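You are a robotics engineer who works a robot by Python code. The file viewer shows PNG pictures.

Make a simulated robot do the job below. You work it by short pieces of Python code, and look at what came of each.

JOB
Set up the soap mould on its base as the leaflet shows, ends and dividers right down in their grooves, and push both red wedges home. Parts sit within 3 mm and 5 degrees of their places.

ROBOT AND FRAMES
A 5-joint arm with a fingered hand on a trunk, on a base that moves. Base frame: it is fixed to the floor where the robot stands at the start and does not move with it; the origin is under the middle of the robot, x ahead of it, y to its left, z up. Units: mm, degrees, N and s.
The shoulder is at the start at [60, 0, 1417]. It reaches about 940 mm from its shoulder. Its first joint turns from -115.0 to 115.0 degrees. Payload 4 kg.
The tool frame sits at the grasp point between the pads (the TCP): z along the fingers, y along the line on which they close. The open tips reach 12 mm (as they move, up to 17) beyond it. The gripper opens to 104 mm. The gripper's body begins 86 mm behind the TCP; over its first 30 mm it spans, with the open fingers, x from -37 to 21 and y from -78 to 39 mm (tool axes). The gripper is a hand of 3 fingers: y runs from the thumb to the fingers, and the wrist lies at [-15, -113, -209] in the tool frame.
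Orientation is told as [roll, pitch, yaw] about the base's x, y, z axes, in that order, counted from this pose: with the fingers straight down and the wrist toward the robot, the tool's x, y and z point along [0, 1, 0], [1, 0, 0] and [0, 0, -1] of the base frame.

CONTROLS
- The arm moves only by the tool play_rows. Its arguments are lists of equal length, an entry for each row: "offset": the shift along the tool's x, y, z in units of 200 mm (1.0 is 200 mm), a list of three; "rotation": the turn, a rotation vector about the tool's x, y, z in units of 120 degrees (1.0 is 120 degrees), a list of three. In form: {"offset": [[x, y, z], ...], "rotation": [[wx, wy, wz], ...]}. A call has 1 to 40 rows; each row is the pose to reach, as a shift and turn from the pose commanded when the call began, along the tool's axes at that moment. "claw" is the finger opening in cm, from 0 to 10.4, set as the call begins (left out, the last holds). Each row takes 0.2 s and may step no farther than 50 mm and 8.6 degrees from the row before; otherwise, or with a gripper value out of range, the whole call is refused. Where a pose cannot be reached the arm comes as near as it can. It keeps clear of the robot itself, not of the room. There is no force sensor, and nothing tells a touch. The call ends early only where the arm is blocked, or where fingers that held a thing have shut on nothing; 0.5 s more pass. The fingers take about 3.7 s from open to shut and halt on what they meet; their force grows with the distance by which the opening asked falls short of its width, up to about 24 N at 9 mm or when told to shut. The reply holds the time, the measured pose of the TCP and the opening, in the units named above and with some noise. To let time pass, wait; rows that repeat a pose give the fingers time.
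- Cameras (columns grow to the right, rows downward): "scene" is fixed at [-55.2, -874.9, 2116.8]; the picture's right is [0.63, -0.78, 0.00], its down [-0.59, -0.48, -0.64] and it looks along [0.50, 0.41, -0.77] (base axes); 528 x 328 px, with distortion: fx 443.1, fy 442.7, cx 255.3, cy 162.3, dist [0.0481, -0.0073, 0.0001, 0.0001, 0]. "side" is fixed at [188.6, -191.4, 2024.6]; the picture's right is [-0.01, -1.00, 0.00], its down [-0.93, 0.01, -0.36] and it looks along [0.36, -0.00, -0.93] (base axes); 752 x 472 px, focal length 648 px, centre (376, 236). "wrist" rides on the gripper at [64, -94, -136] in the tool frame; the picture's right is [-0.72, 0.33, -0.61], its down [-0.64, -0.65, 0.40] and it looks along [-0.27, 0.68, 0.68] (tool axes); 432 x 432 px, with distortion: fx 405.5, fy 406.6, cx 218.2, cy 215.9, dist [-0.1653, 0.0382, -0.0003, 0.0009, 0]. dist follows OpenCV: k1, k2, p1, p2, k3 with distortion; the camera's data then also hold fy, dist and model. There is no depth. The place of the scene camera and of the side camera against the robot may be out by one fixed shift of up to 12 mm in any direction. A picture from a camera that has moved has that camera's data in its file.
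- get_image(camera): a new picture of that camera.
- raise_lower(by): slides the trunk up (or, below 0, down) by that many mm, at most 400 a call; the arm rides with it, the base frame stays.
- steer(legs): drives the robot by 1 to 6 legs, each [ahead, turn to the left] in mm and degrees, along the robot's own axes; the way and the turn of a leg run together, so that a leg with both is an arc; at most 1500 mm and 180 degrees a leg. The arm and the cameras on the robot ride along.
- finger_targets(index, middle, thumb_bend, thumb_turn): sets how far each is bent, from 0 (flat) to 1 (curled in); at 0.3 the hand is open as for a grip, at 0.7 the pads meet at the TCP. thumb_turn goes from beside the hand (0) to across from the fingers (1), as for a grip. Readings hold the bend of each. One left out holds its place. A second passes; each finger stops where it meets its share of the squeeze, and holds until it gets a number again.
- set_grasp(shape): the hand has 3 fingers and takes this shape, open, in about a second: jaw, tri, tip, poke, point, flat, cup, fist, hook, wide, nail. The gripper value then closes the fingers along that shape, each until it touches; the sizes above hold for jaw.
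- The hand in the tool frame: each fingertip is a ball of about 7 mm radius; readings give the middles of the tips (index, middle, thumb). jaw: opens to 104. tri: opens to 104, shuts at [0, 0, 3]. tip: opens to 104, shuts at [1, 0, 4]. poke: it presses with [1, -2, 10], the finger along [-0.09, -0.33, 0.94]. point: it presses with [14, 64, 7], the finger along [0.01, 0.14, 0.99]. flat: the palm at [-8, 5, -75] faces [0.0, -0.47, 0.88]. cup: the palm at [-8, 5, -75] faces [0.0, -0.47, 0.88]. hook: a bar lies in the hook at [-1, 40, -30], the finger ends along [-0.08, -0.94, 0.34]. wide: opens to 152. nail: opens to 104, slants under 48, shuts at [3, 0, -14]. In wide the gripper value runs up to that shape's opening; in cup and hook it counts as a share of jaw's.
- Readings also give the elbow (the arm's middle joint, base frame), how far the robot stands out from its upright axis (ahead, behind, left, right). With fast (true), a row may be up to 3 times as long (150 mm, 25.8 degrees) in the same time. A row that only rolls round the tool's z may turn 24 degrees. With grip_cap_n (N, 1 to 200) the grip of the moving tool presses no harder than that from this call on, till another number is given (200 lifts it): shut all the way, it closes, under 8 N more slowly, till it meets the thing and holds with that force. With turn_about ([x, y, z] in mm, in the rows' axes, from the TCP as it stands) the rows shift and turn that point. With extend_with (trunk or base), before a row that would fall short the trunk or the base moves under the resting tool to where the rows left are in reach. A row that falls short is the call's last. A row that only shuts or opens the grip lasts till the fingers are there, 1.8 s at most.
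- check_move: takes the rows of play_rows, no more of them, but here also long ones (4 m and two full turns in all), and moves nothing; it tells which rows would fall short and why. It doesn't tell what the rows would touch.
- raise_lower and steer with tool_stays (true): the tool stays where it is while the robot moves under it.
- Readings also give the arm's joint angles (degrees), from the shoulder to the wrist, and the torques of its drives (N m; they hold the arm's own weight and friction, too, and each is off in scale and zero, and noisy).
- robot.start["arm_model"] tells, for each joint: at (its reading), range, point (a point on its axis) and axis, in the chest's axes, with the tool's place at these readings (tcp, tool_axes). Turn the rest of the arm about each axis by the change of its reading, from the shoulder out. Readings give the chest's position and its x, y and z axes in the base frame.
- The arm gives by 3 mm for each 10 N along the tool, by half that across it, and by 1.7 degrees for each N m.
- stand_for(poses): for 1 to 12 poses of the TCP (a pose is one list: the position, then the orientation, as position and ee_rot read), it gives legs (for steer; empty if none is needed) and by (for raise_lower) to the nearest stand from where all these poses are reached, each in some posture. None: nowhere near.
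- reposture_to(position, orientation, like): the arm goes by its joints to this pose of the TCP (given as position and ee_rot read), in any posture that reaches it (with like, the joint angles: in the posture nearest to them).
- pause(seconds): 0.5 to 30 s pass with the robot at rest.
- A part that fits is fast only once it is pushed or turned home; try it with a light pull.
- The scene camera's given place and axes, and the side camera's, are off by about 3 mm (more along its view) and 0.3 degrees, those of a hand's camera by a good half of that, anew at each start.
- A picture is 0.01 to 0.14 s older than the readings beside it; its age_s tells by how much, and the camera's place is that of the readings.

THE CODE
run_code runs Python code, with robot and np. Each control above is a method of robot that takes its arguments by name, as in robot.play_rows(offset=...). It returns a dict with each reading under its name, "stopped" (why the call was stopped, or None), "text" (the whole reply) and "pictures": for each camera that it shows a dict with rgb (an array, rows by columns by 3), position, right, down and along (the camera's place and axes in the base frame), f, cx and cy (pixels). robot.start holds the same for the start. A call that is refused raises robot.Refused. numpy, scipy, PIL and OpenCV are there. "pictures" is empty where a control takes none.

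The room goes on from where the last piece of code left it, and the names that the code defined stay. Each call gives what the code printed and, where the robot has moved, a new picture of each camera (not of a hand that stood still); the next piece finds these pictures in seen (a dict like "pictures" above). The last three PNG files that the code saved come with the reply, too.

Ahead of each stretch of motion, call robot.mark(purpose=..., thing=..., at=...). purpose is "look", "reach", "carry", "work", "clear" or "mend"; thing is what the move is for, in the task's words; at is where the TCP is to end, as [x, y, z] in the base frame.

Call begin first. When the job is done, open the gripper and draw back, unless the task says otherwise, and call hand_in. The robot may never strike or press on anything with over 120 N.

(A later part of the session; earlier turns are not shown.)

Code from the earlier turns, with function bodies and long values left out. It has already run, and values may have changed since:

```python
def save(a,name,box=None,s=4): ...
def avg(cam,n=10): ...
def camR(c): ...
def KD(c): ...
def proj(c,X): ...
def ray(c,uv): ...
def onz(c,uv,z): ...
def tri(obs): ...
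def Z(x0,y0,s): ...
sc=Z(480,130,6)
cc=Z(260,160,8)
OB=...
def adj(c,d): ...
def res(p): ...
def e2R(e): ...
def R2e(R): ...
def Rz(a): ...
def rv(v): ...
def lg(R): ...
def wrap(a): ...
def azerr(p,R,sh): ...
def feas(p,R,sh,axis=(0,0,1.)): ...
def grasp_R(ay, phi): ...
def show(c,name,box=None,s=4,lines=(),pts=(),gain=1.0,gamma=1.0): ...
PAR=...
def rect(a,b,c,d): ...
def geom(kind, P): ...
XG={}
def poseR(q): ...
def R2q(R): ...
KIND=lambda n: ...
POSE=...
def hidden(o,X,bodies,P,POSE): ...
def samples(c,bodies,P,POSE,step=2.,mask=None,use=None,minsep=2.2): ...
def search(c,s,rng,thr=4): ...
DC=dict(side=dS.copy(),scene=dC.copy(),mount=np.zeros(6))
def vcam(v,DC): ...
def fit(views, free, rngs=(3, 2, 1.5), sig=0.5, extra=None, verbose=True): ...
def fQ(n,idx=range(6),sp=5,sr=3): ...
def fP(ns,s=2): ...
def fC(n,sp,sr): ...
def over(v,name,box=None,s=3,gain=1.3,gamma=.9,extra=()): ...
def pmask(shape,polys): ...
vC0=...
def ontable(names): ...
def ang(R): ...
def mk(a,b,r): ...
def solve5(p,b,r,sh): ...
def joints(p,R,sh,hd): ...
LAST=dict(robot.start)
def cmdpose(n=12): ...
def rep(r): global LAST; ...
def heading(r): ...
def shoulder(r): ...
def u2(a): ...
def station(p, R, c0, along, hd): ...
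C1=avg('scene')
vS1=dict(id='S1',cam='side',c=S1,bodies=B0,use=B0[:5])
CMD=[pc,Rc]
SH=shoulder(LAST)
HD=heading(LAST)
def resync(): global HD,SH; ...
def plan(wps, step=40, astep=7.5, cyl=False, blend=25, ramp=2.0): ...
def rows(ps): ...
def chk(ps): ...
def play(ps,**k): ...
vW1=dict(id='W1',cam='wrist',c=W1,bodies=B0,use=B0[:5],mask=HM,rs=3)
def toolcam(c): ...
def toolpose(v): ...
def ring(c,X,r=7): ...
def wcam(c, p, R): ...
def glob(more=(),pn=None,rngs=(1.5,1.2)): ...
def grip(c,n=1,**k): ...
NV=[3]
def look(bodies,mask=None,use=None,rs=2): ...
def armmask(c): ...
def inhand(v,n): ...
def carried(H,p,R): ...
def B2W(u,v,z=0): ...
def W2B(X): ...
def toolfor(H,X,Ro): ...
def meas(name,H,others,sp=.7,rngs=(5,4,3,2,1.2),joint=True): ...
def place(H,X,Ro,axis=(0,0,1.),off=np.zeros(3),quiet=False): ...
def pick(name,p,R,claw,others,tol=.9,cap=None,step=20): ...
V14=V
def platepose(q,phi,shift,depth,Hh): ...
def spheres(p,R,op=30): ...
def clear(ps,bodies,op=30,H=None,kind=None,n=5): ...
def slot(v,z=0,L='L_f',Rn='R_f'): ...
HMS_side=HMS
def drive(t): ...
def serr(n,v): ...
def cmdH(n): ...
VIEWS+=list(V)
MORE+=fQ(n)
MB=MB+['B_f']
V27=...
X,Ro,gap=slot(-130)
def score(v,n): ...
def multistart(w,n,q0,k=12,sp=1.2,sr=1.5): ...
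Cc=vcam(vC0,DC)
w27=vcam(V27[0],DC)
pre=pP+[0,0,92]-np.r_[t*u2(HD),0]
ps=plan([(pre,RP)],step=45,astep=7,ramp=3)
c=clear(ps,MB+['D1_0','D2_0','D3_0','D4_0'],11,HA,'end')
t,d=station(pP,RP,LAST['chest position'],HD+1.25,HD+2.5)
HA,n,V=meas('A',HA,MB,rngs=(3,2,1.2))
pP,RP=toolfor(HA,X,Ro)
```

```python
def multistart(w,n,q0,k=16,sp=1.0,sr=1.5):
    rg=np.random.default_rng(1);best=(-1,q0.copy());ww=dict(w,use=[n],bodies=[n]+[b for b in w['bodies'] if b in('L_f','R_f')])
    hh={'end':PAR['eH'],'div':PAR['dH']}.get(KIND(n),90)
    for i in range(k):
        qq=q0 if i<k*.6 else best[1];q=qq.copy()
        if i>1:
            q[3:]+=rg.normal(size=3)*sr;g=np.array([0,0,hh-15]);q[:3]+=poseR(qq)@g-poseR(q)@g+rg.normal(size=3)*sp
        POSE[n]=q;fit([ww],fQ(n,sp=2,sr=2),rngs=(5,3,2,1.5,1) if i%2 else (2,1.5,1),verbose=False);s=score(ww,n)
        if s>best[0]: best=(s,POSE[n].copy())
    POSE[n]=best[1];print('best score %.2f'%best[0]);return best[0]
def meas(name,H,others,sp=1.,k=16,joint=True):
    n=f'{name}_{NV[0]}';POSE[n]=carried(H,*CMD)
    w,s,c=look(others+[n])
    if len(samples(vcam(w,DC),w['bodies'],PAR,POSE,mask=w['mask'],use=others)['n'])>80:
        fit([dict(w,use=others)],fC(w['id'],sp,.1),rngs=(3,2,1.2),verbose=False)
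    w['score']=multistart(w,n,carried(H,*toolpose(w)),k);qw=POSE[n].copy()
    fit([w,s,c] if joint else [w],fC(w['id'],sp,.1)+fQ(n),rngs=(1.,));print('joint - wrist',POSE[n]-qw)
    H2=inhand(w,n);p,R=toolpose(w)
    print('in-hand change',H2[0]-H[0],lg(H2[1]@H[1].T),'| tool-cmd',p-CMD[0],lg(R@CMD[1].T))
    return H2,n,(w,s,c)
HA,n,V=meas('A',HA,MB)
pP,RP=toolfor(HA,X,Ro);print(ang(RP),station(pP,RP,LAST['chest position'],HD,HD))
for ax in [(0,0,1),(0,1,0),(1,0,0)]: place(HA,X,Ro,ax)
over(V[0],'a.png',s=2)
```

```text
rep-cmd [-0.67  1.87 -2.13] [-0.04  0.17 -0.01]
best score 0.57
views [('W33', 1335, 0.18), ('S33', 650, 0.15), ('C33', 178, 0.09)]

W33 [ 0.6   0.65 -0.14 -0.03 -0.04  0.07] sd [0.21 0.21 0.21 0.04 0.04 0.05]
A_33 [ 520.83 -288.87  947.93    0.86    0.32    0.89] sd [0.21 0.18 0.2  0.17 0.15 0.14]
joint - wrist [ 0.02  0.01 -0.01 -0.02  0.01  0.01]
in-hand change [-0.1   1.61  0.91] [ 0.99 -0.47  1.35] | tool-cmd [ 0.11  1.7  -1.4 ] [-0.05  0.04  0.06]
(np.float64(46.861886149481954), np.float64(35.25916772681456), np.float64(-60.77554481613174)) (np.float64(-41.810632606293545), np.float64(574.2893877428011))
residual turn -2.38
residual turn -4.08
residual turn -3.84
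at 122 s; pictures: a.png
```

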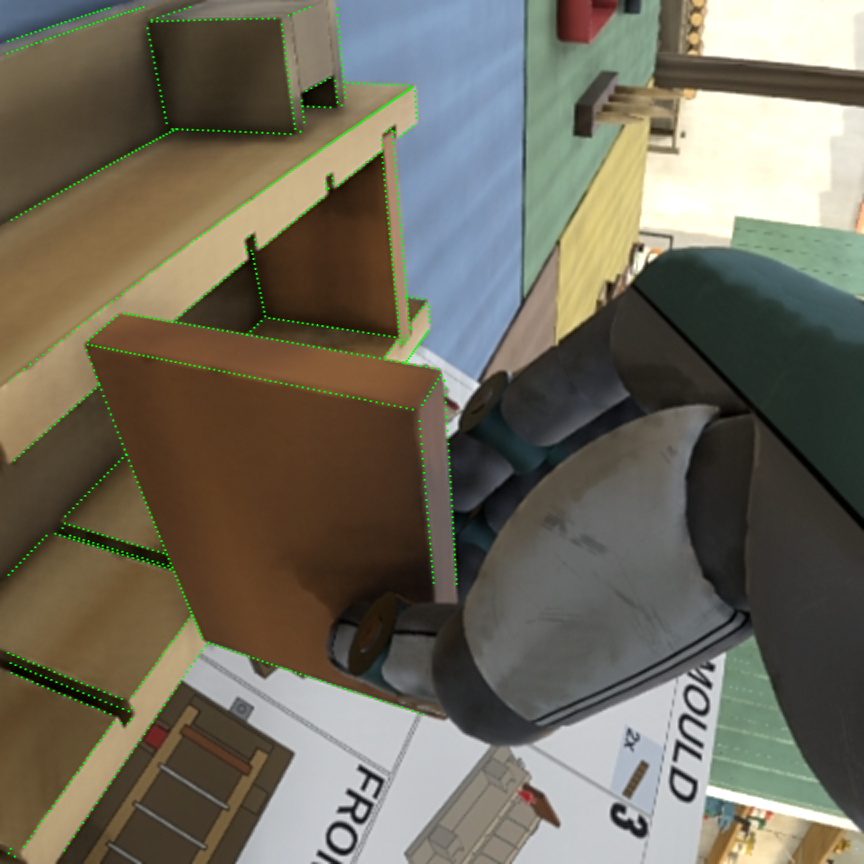

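```python
drive(-41)
HA,n,V=meas('A',HA,MB)
pP,RP=toolfor(HA,X,Ro);t,d=station(pP,RP,LAST['chest position'],HD,HD);print(ang(RP),t)
if abs(t)<12:
    ps=plan([place(HA,X+[0,0,75],Ro,axis=(.4,.4,1))],step=14,ramp=3)
    play(ps)
    HA,n,V=meas('A',HA,MB);serr(n,-130)
over(V[0],'a.png',s=2)
```

```text
t 123.0 stop None pos [534.8, -330.6, 1004.7] rot [-45.1, 0.8, 93.1] grip 8.1 base [25.1, -954.4, 91.5] chest [24.7, -953.8, 1190.4] hd 91.52
  j [42.1, 52.4, 0.0, 78.3, 0.0, -5.9, -59.8] tq [0.22, -22.36, -0.16, -7.39, -0.09, -0.87, 0.04] tips [[6.3, 8.2, 4.6], [-10.9, 8.2, 4.0], [0.7, -12.7, 2.3]]
cmd [ 535.3  -331.4  1006.18] [ 49.42  34.77 -59.79] azerr -0.02
rep-cmd [-0.44  1.4   0.05] [0.04 0.12 0.05]
best score 0.51
views [('W34', 1345, 0.16), ('S34', 727, 0.16), ('C34', 199, 0.09)]

W34 [ 0.65  0.93 -1.09 -0.04 -0.01  0.06] sd [0.19 0.15 0.18 0.03 0.04 0.03]
A_34 [ 522.24 -332.58  948.56    0.34    0.8     1.26] sd [0.2  0.19 0.19 0.18 0.14 0.15]
joint - wrist [-0.03 -0.04 -0.   -0.06  0.03  0.03]
in-hand change [ 0.03 -0.44 -0.54] [ 0.07  0.48 -0.67] | tool-cmd [ 0.24  1.8  -1.23] [-0.02  0.05  0.08]
(np.float64(46.469265178119436), np.float64(34.54158366538208), np.float64(-60.75368323205834)) 9.489474707980252
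residual turn 0.36
t 124.6 stop None pos [552.4, -361.3, 989.6] rot [-45.5, 1.1, 91.0] grip 8.5 base [25.1, -954.4, 91.5] chest [24.8, -954.3, 1190.4] hd 91.52
  j [44.6, 52.5, 0.0, 81.3, 0.0, -9.0, -60.5] tq [-0.44, -22.27, -0.14, -7.26, -0.13, -0.8, 0.04] tips [[6.3, 8.2, 4.6], [-10.9, 8.2, 4.0], [0.7, -12.7, 2.3]]
  err [ 0.63  0.46 -0.42] [-0.11  0.32 -0.02]
rep-cmd [-0.23  1.4  -0.41] [-0.04  0.21  0.06]
best score 0.47
views [('W35', 1443, 0.16), ('S35', 748, 0.15), ('C35', 215, 0.08)]

W35 [ 0.97  0.44  0.42 -0.09  0.04  0.04] sd [0.12 0.11 0.16 0.03 0.04 0.02]
A_35 [ 539.19 -363.37  933.27   -0.23    0.58   -1.03] sd [0.25 0.21 0.2  0.2  0.15 0.18]
joint - wrist [-0.02 -0.03  0.02  0.01 -0.02  0.03]
in-hand change [ 0.13  0.   -0.26] [ 0.33  0.3  -0.02] | tool-cmd [ 0.6   1.2  -0.35] [-0.11  0.15  0.07]
SLOT near corner [ 0.16  0.92 75.26] far corner [ 0.15  1.23 74.3 ] lean,tilt,yaw [-0.23  0.58  0.19] play u 1.57
at 125 s; pictures: scene, wrist, side, a.png
```

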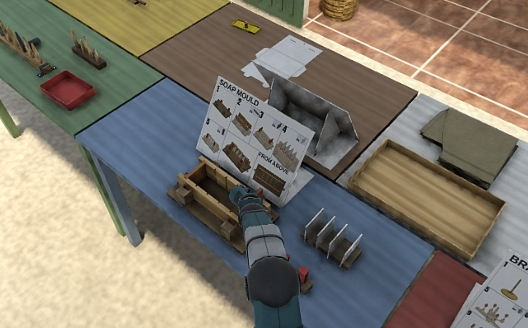

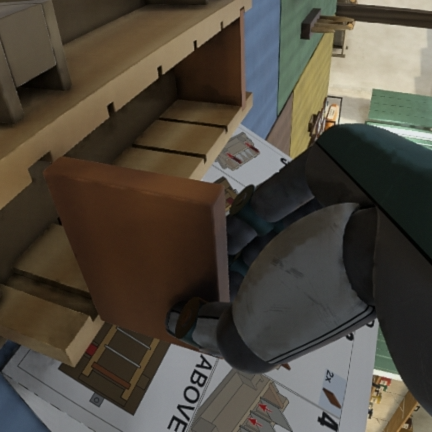

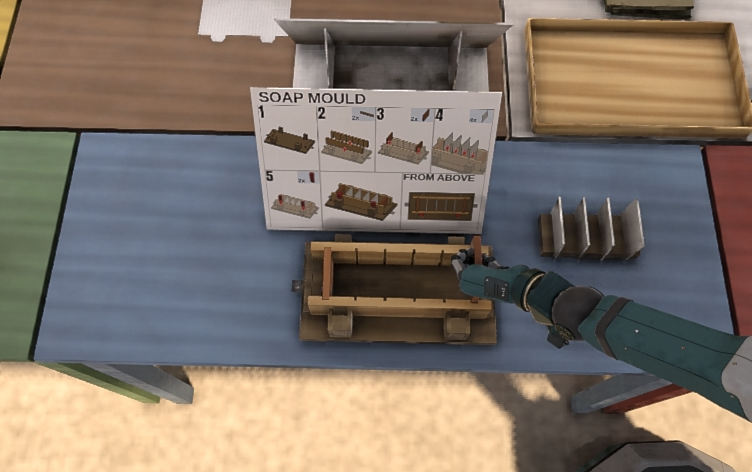

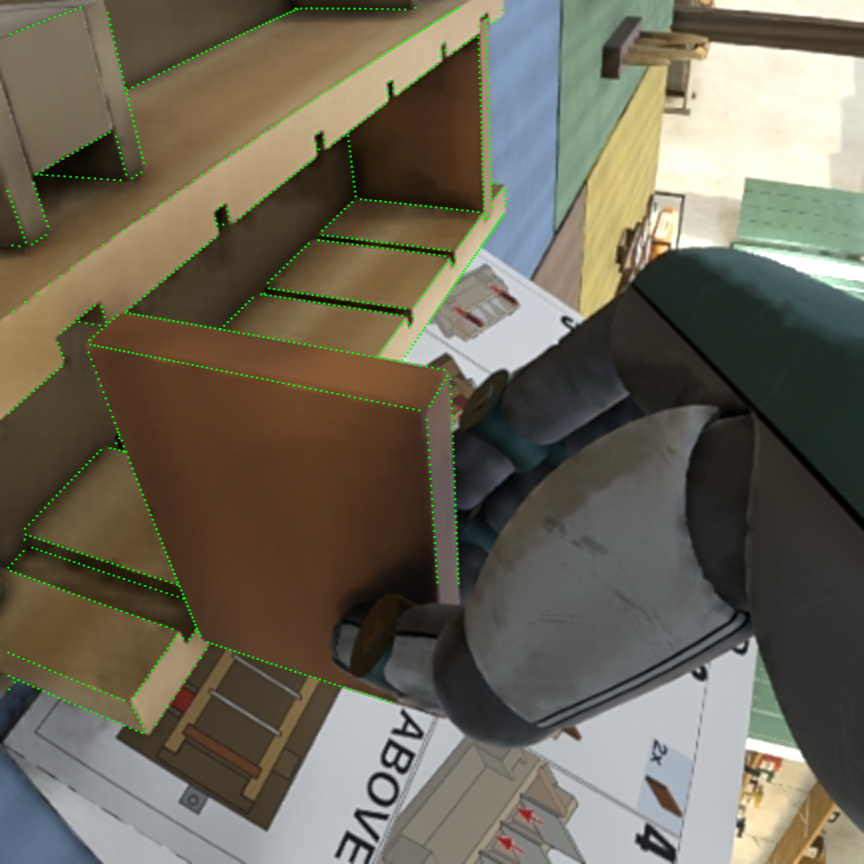

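```python
VIEWS+=list(V);MORE+=fQ(n)+fQ('B_f')
def shift(d):
    p=CMD[0]+np.array(d,float);a,b,r_=ang(CMD[1]);return p,solve5(p,b,r_,SH)
ps=plan([place(cmdH(n),X+[0,0,71.5],Ro,axis=(.6,.3,1))],step=3,ramp=1)
play(ps)
HA,n,V=meas('A',HA,MB,k=6);e=serr(n,-130)
if abs(e[:,1]).max()<.65 and abs(e[:,0]).max()<1:
    m=e.mean(0);play(plan([shift([-m[0]*.3,-m[1]*.3,-9])],step=3,ramp=1))
    HA,n,V=meas('A',HA,MB,k=6);e=serr(n,-130)
over(V[0],'a.png',s=2)
```

```text
residual turn 0.25
t 125.4 stop None pos [551.2, -364.1, 985.6] rot [-46.5, 0.5, 91.0] grip 8.4 base [25.1, -954.4, 91.5] chest [25.3, -952.4, 1189.2] hd 91.52
  j [44.6, 52.4, 0.0, 82.6, 0.0, -11.3, -60.6] tq [-0.57, -22.28, 0.07, -7.37, -0.09, -0.93, 0.02] tips [[5.7, 8.2, 3.7], [-11.0, 8.9, 3.2], [-0.7, -13.7, 2.4]]
  err [ 0.11 -0.92 -1.26] [ 0.14 -0.17 -0.05]
rep-cmd [-1.2   0.97 -0.19] [0.18 0.15 0.09]
best score 0.43
views [('W36', 1456, 0.18), ('S36', 747, 0.15), ('C36', 217, 0.08)]

W36 [ 0.35  0.16 -0.48  0.08 -0.1   0.04] sd [0.13 0.12 0.15 0.03 0.04 0.02]
A_36 [ 538.04 -365.78  930.45   -0.53    0.12    0.09] sd [0.26 0.23 0.2  0.22 0.15 0.18]
joint - wrist [ 0.   -0.03 -0.   -0.    0.    0.01]
in-hand change [-0.12 -1.39 -0.42] [-0.1   0.23 -1.42] | tool-cmd [-0.36  0.99 -0.21] [ 0.17 -0.03  0.08]
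SLOT near corner [-0.93 -2.44 72.06] far corner [-0.96 -0.26 71.86] lean,tilt,yaw [-0.53  0.12  1.31] play u 1.57
at 125 s; pictures: scene, wrist, side, a.png
```

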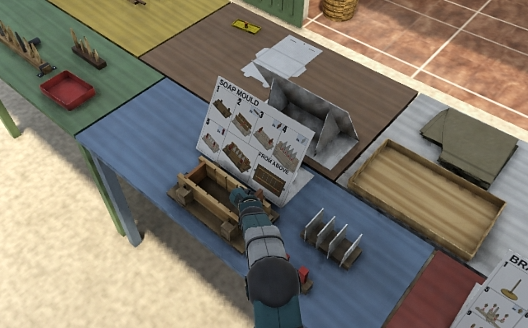

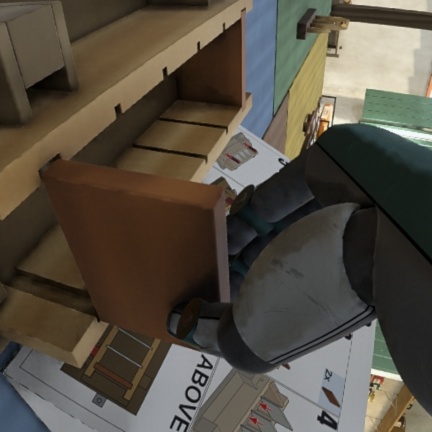

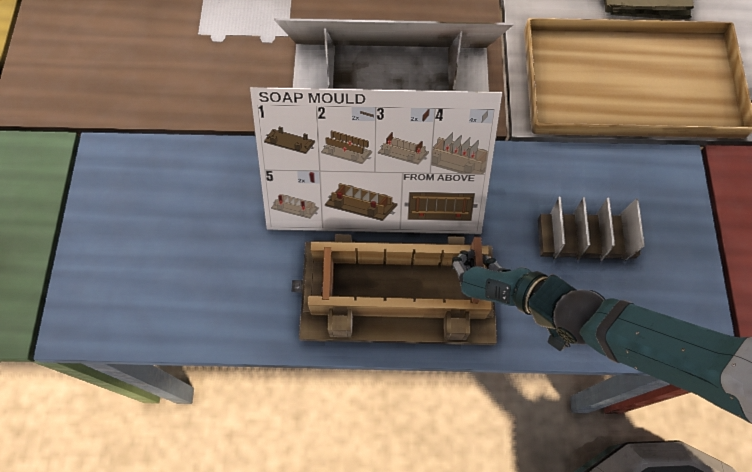

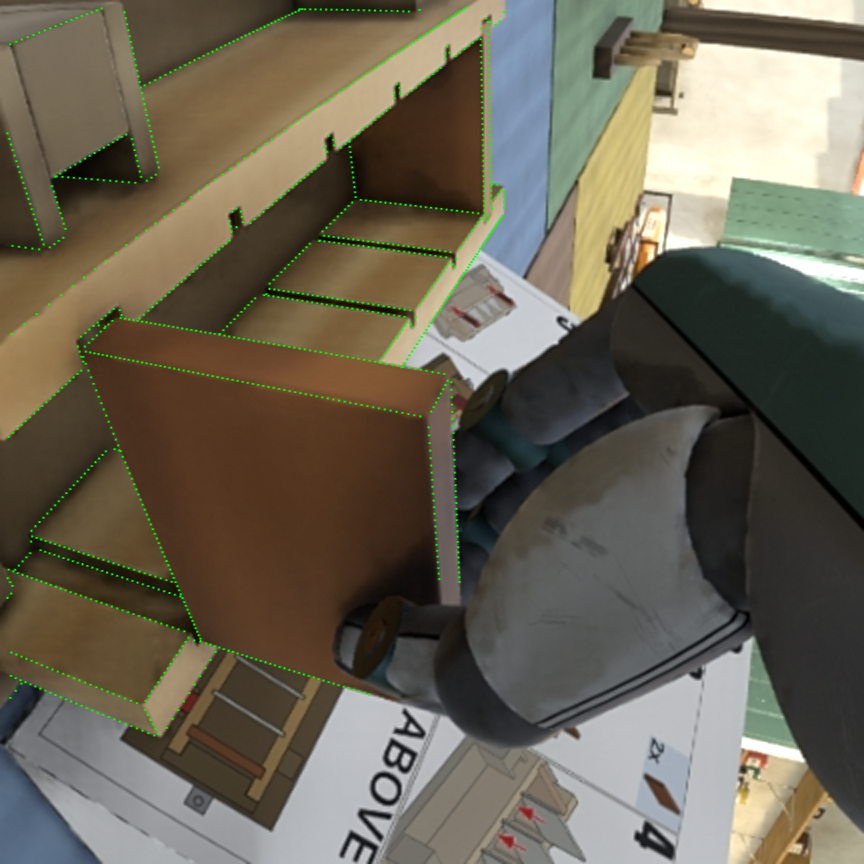

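```python
ps=plan([place(cmdH(n),X+[-.2,0,71.2],Ro,axis=(1,.5,.15))],step=3,ramp=1)
play(ps)
HA,n,V=meas('A',HA,MB,k=8);e=serr(n,-130)
if abs(e[:,1]).max()<.75 and abs(e[:,0]).max()<1.2:
    m=e.mean(0);play(plan([shift([-m[0]*.3,-m[1]*.3,-9])],step=3,ramp=1))
    HA,n,V=meas('A',HA,MB,k=8);e=serr(n,-130)
over(V[0],'a.png',s=2)
```

```text
residual turn 1.13
t 126.1 stop None pos [551.6, -364.4, 986.3] rot [-45.8, -1.0, 89.9] grip 8.4 base [25.1, -954.4, 91.5] chest [25.3, -952.4, 1189.2] hd 91.52
  j [44.7, 52.5, 0.0, 82.9, 0.0, -12.3, -58.9] tq [-0.13, -21.67, -0.31, -6.81, -0.09, -1.0, 0.08] tips [[5.7, 8.2, 3.7], [-11.0, 8.9, 3.2], [-0.7, -13.7, 2.4]]
  err [-0.75 -0.65  0.25] [-0.03  0.09 -0.01]
rep-cmd [-1.52  0.7   0.88] [-0.03  0.26  0.06]
best score 0.46
views [('W37', 1438, 0.18), ('S37', 752, 0.15), ('C37', 220, 0.08)]

W37 [ 0.62 -0.08 -0.09 -0.1  -0.12  0.15] sd [0.12 0.11 0.15 0.03 0.04 0.02]
A_37 [ 538.73 -365.15  930.      0.71    0.63   -0.86] sd [0.25 0.22 0.18 0.2  0.14 0.17]
joint - wrist [-0.1  -0.09  0.   -0.06  0.03  0.07]
in-hand change [-0.02 -0.05  0.07] [ 0.03  0.01 -0.15] | tool-cmd [-0.46  0.64  0.14] [-0.11  0.01  0.18]
SLOT near corner [-0.27 -1.01 72.04] far corner [-0.28 -0.42 70.99] lean,tilt,yaw [0.71 0.63 0.36] play u 1.57
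at 126 s; pictures: scene, wrist, side, a.png
```

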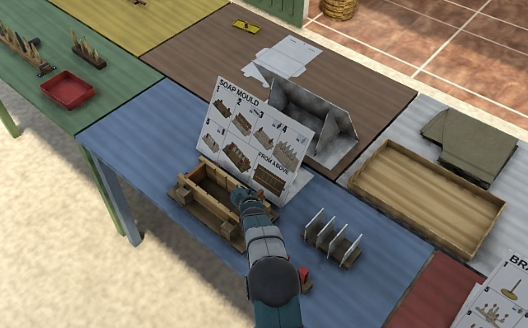

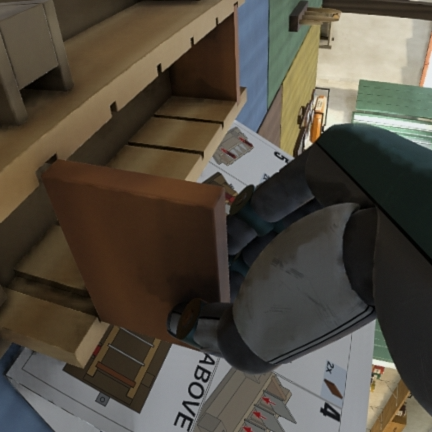

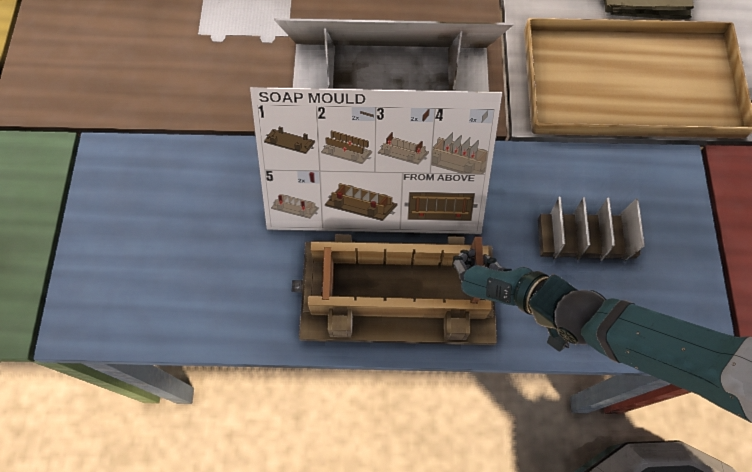

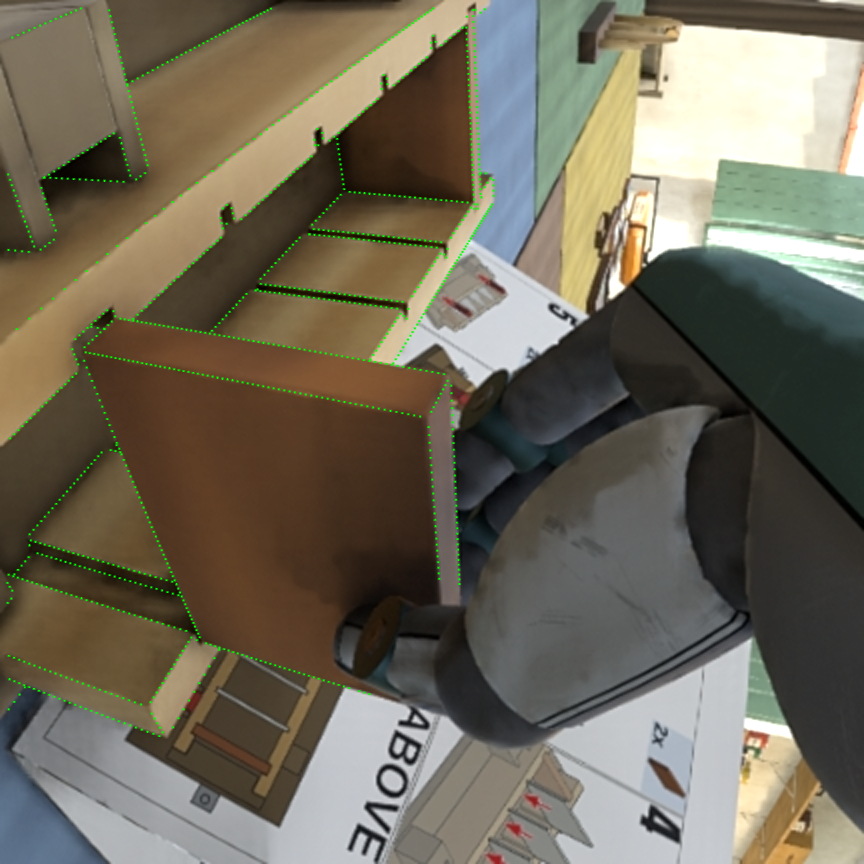

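```python
ps=[shift([.2,.75,-.5]),shift([.2,.75,-2]),shift([.2,.75,-5]),shift([.2,.75,-9])]
play(ps)
HA,n,V=meas('A',HA,MB,k=8);e=serr(n,-130)
if e[:,2].max()<66:
    m=e.mean(0);q=R2q(Ro.T@poseR(POSE[n]));top=np.array([np.radians(q[4])*30,-np.radians(q[3])*30,0])
    d=-m-top;d[2]+=.8;print(d)
    ps=plan([shift([d[0],d[1],-15]),shift(d)],step=10,ramp=3,blend=3)
    if clear(ps,MB,28)>1:
        play(ps)
        V=look(MB);fit(V[:1],fC(V[0]['id'],1,.1));POSE['A_f']=carried(HA,*toolpose(V[0]));serr('A_f',-130);V[0]['bodies']=MB+['A_f']
over(V[0],'a.png',s=2)
```

```text
t 127.1 stop None pos [553.7, -363.2, 976.3] rot [-45.8, -0.9, 89.9] grip 8.4 base [25.1, -954.4, 91.5] chest [25.4, -952.2, 1189.2] hd 91.52
  j [44.8, 53.8, 0.0, 82.2, 0.0, -12.9, -58.9] tq [-0.65, -22.71, 0.15, -6.99, -0.07, -0.99, 0.05] tips [[5.7, 8.2, 3.7], [-11.0, 8.9, 3.2], [-0.7, -13.7, 2.4]]
  err [ 1.15 -0.2  -0.75] [-0.13  0.09 -0.04]
rep-cmd [ 0.53  1.12 -1.12] [-0.05  0.08 -0.08]
best score 0.44
views [('W38', 1461, 0.19), ('S38', 752, 0.15), ('C38', 230, 0.08)]

W38 [ 0.52 -0.34 -0.06 -0.08  0.04  0.09] sd [0.12 0.1  0.14 0.02 0.04 0.02]
A_38 [ 540.05 -364.61  919.84    0.64    0.91   -1.15] sd [0.36 0.24 0.2  0.22 0.15 0.2 ]
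joint - wrist [ 0.12  0.07 -0.05 -0.02 -0.01 -0.04]
in-hand change [-0.04  0.16  0.1 ] [0.18 0.21 0.07] | tool-cmd [ 0.64  0.25 -1.  ] [-0.11  0.08  0.05]
SLOT near corner [ 1.05 -0.21 62.1 ] far corner [ 1.04 -0.08 60.59] lean,tilt,yaw [0.64 0.91 0.07] play u 1.57
Traceback (most recent call last):
  File "code59", line 6, in <module>
    m=e.mean(0);q=R2q(Ro.T@poseR(POSE[n]));top=np.array([np.radians(q[4])*30,-np.radians(q[3])*30,0])
                                                                    ~^^^
IndexError: index 4 is out of bounds for axis 0 with size 3
at 127 s; pictures: scene, wrist, side
```

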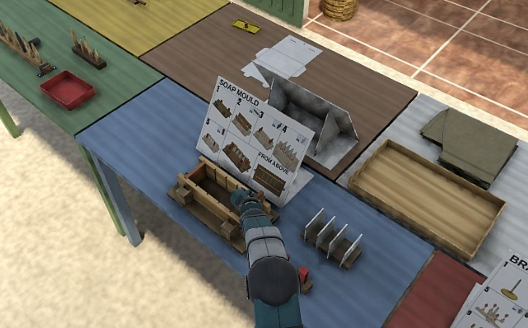

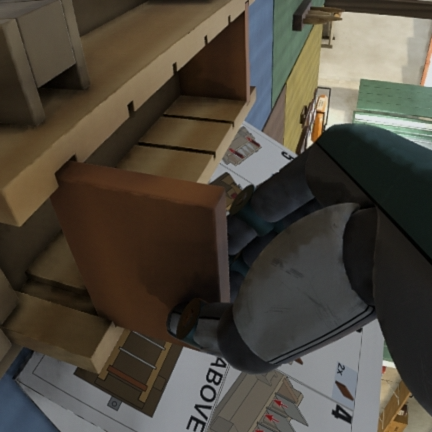

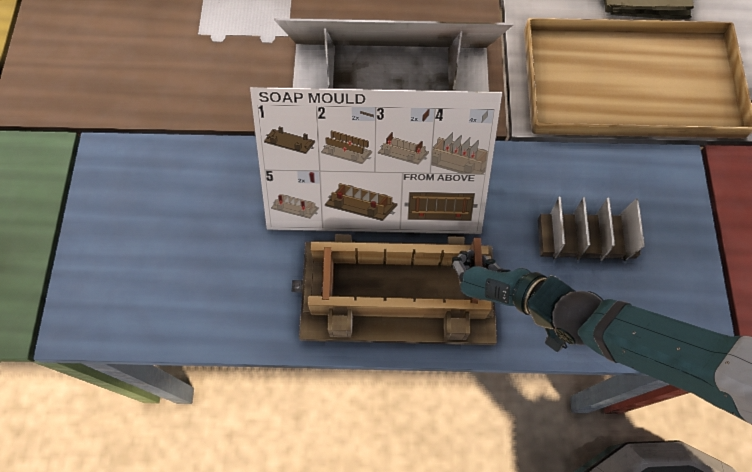

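```python
def slide(n,H,v,fin,op=28):
    e=serr(n,v);X,Ro,_=slot(v)
    m=e.mean(0);q=R2q(Ro.T@poseR(POSE[n]));top=np.array([np.radians(q[1])*30,-np.radians(q[0])*30,0])
    d=-m-top;d[2]+=.5;print(d)
    ps=plan([shift([d[0]*.7,d[1]*.7,-15]),shift(d)],step=10,ramp=3,blend=3)
    if clear(ps,MB,op)>1:
        play(ps)
        V=look(MB);fit(V[:1],fC(V[0]['id'],1,.1));POSE[fin]=carried(H,*toolpose(V[0]));serr(fin,v)
        for x in V: x['bodies']=MB+[fin]
        over(V[0],'a.png',s=2);return V
V=slide(n,HA,-130,'A_f')
```

```text
SLOT near corner [ 1.05 -0.21 62.1 ] far corner [ 1.04 -0.08 60.59] lean,tilt,yaw [0.64 0.91 0.07] play u 1.57
[ -1.52   0.48 -60.85]
[('R_f', (8.2, 'index', 9)), ('L_f', (13.2, 'middle', 7)), ('base', (30.4, 'middle', 9)), ('table', (61.0, 'index', 9)), ('wedges', (74.9, 'camera', 9))]
t 129.4 stop None pos [551.3, -363.5, 915.8] rot [-45.8, -1.0, 90.0] grip 8.4 base [25.1, -954.4, 91.5] chest [25.3, -952.3, 1189.2] hd 91.52
  j [44.6, 60.9, 0.0, 79.9, 0.0, -17.7, -58.8] tq [-0.6, -23.05, 0.14, -6.48, -0.04, -0.96, 0.05] tips [[6.0, 7.3, 3.7], [-9.8, 8.4, 2.8], [-0.7, -13.7, 2.4]]
  err [ 0.26 -0.98 -0.4 ] [-0.03  0.09 -0.05]
rep-cmd [-0.94  0.32  0.53] [0.1  0.32 0.07]
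views [('W39', 1471, 0.4)]

W39 [ 0.57 -0.15  0.16 -0.1  -0.03  0.06] sd [0.09 0.08 0.08 0.02 0.03 0.02]
SLOT near corner [-1.31  0.07  2.33] far corner [-1.33  0.44  0.74] lean,tilt,yaw [0.7  0.96 0.23] play u 1.57
at 129 s; pictures: scene, wrist, side, a.png
```

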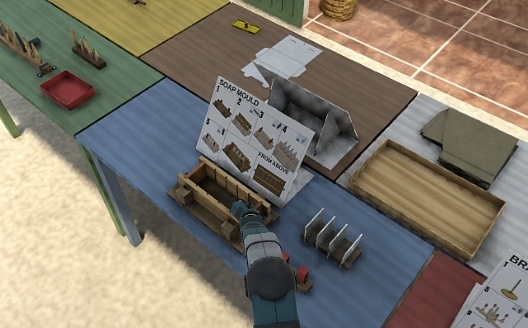

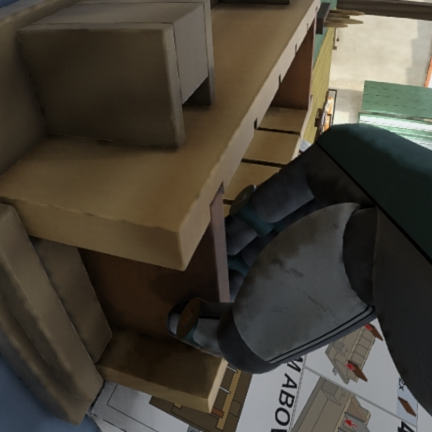

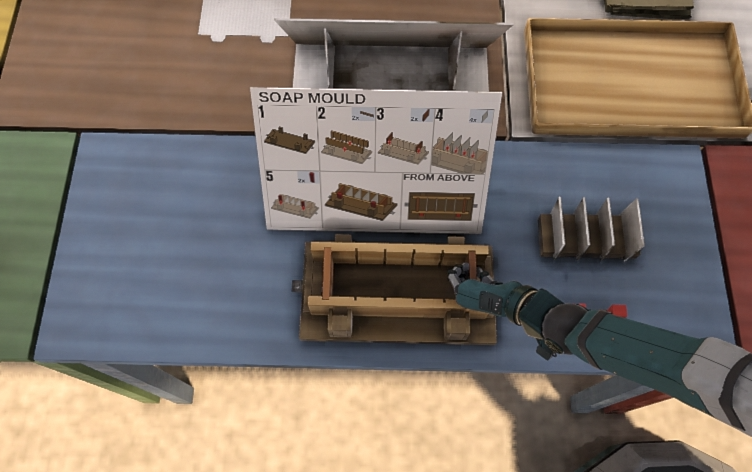

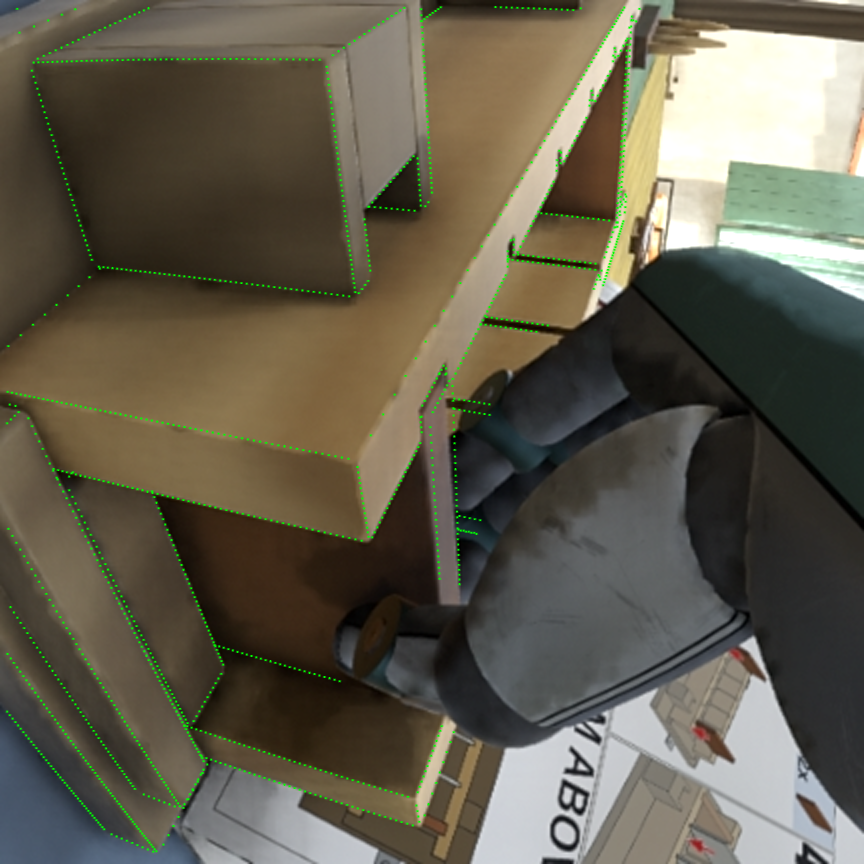

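```python
robot.mark(purpose='clear',thing='second end',at=list(CMD[0]+[0,0,70]))
grip(2.6)
X,Ro,_=slot(-130);POSE['A_f']=np.r_[X,R2q(Ro)];MB=MB+['A_f']
KIND=lambda n:{'b':'base','L':'side','R':'side','A':'end','B':'end','D':'div','W':'wedge','K':'rack'}[n[0]]
def boxg(a,b,h):
    po=rect(-a/2,a/2,-b/2,b/2);E=[]
    for i in range(4):
        p,q=po[i],po[(i+1)%4];E+=[[(*p,h),(*q,h)],[(*p,0),(*q,0)],[(*p,0),(*p,h)]]
    return np.array(E,float),np.array([[(-a/2,-b/2,0),(a/2,b/2,h)]],float)
XG['rack']=lambda g:boxg(g.qa,g.qb,g.qh)
Sx=vcam(vS1,DC);Cx=vcam(vC0,DC)
for nm,a,b in [('rack tnl',sc(375,735),cc(322,590)),('rack tnr',sc(963,745),cc(708,858)),('D4 bn',sc(868,787),cc(640,850)),('D3 bn',sc(728,782),cc(541,785)),('D2 bn',sc(582,775),cc(450,715)),('D1 bn',sc(445,768),cc(355,650))]+[(k,OB[k]['S0'],OB[k]['C0']) for k in OB if k[0] in 'DW']:
    print(nm,*tri([(Sx,a),(Cx,b)]))
show(vcam(vW1,DC),'a.png',(310,0,400,70),12,gain=1.5)
```

```text
t 130.6 stop None pos [551.2, -363.5, 916.3] rot [-45.8, -1.0, 90.0] grip 26.5 base [25.1, -954.4, 91.5] chest [25.3, -952.4, 1189.2] hd 91.52
  j [44.6, 60.9, 0.0, 79.9, 0.0, -17.7, -58.8] tq [-0.64, -22.41, 0.04, -6.09, -0.14, -0.86, 0.06] tips [[5.7, 19.9, 4.3], [-11.1, 19.5, 4.4], [0.5, -21.6, 3.3]]
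  err [ 0.16 -0.98  0.1 ] [-0.03  0.09 -0.05]
rack tnl [ 608.08 -511.71  857.45] [-0.05  0.17  0.24 -0.2 ]
rack tnr [ 600.86 -695.64  864.95] [ 0.01 -0.03 -0.03  0.03]
D4 bn [ 593.73 -670.78  847.91] [ 0.11 -0.43 -0.54  0.47]
D3 bn [ 595.29 -626.2   847.07] [ 0.01 -0.04 -0.05  0.04]
D2 bn [ 599.08 -580.62  844.46] [ 0.02 -0.09 -0.12  0.1 ]
D1 bn [ 599.85 -535.58  847.77] [-0.08  0.32  0.42 -0.36]
D1_f [ 692.3  -534.47  930.05] [-0.02  0.08  0.1  -0.1 ]
D1_n [ 596.87 -532.14  930.43] [-0.    0.01  0.01 -0.01]
D2_f [ 690.92 -579.69  929.2 ] [-0.06  0.26  0.34 -0.32]
D2_n [ 596.06 -577.19  930.49] [ 0.03 -0.11 -0.14  0.13]
D3_f [ 690.54 -624.76  928.1 ] [-0.    0.02  0.02 -0.02]
D3_n [ 596.49 -622.46  927.38] [-0.02  0.07  0.09 -0.08]
D4_f [ 688.36 -678.65  928.35] [ 0.01 -0.02 -0.03  0.03]
D4_n [ 593.54 -675.99  929.21] [ 0.04 -0.15 -0.19  0.17]
W1_fl [ 485.98 -532.07  937.08] [-0.    0.02  0.02 -0.02]
W1_fr [ 484.83 -554.49  937.76] [-0.03  0.12  0.16 -0.13]
W1_nr [ 463.7  -553.33  939.64] [ 0.01 -0.05 -0.07  0.05]
W2_fl [ 483.46 -601.65  937.11] [ 0.02 -0.07 -0.1   0.08]
W2_fr [ 482.07 -623.93  938.68] [-0.01  0.02  0.03 -0.02]
W2_nr [ 460.67 -622.41  940.59] [ 0.04 -0.13 -0.18  0.14]
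at 131 s; pictures: scene, wrist, side, a.png
```

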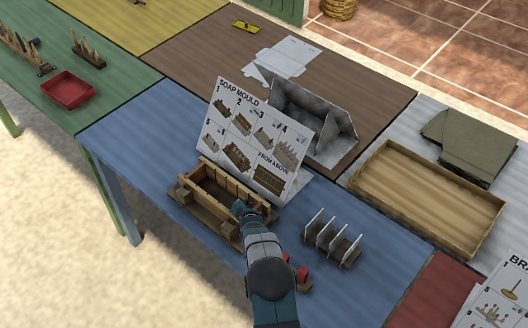

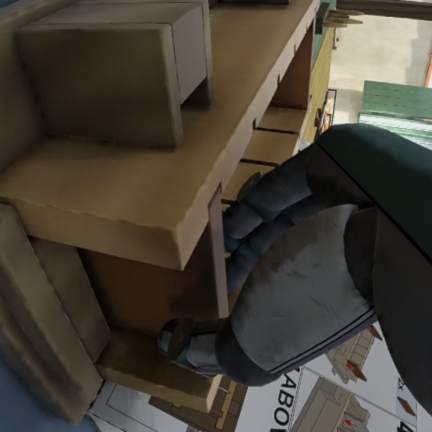

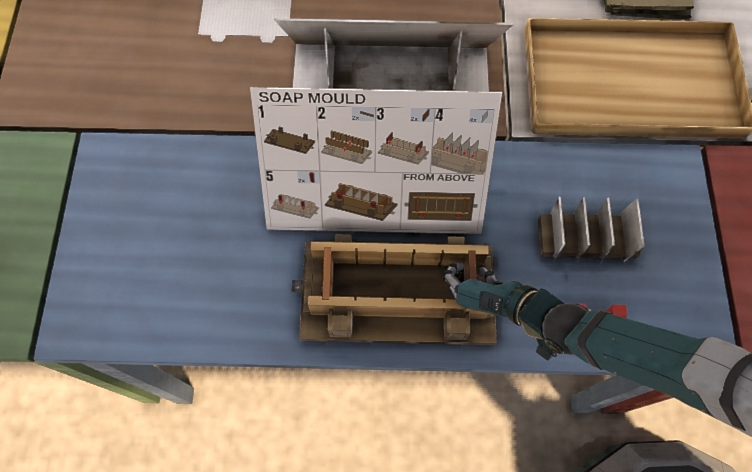

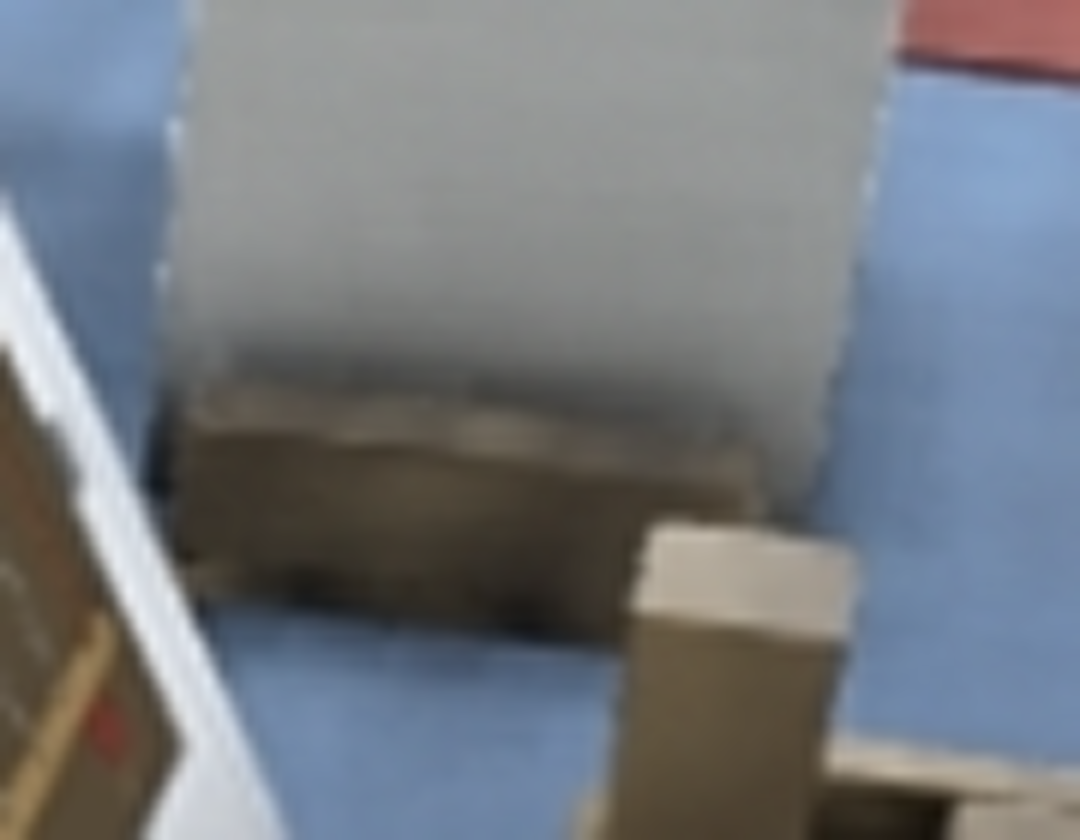

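```python
PAR.update(qa=80.,qb=184.,qh=22.,dH=82.,dT=3.2)
POSE['K_0']=np.array([643.5,-604.5,841.2,0,0,-1.8])
for i,(y,l) in enumerate([(-537,-2.7),(-582,-2.7),(-627,-2.7),(-672,3.5)]): POSE[f'D{i+1}_0']=np.array([645-1.41*i,y,847,l,0,-1.8])
DB=['K_0','D1_0','D2_0','D3_0','D4_0']
w14=dict(V14[0],bodies=DB+['R_14'],use=DB,mask=HMS_side)
VD=[dict(vS1,bodies=DB,use=DB,minsep=1.2),dict(vC0,bodies=DB,use=DB,minsep=1.2),w14,dict(vW1,bodies=DB+['base'],use=DB)]
fr=fP('qa qb qh dH dL dT',1)+fQ('K_0',[0,1,5],2,.3)+fC('W14',.5,.08)
for d in DB[1:]: fr+=fQ(d,[0,1,2,3],1.5,1)+fQ(d,[5],1,.4)
fit(VD,fr,rngs=(2,1.5,1))
over(VD[0],'a.png',(520,185,660,275),9);over(w14,'b.png',(110,120,250,250),8)
sv=dict(id='x',cam='side',c=seen['side']);c=vcam(sv,DC)
show(c,'c.png',(420,240,620,370),7,lines=sum([ring(c,X,r) for nm,X,r in spheres(*CMD,26.5)[::3] if nm not in('forearm',)],[]),gain=1.4)
```

```text
views [('S1', 388, 0.13), ('C0', 176, 0.13), ('W14', 190, 0.08), ('W1', 95, 0.46)]
qa=79.82(0.54) qb=184.41(0.55) qh=23.55(0.51) dH=82.43(0.61) dL=94.67(0.39) dT=3.91(0.14)
K_0 [ 643.23 -604.87  841.2     0.      0.     -1.79] sd [0.35 0.32 0.21]
W14 [-0.24 -0.21 -0.23 -0.01  0.06 -0.03] sd [0.45 0.36 0.44 0.07 0.06 0.07]
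D1_0 [ 644.91 -537.28  847.28   -2.88    0.     -1.77] sd [0.33 0.39 0.74 0.28 0.18]
D2_0 [ 643.67 -582.19  847.13   -2.79    0.     -1.84] sd [0.51 0.51 0.8  0.35 0.23]
D3_0 [ 642.33 -627.04  846.89   -2.71    0.     -1.86] sd [0.54 0.71 0.87 0.51 0.29]
D4_0 [ 640.97 -672.22  846.53    3.33    0.     -1.83] sd [0.42 0.62 0.85 0.48 0.28]
at 131 s; pictures: a.png, b.png, c.png
```

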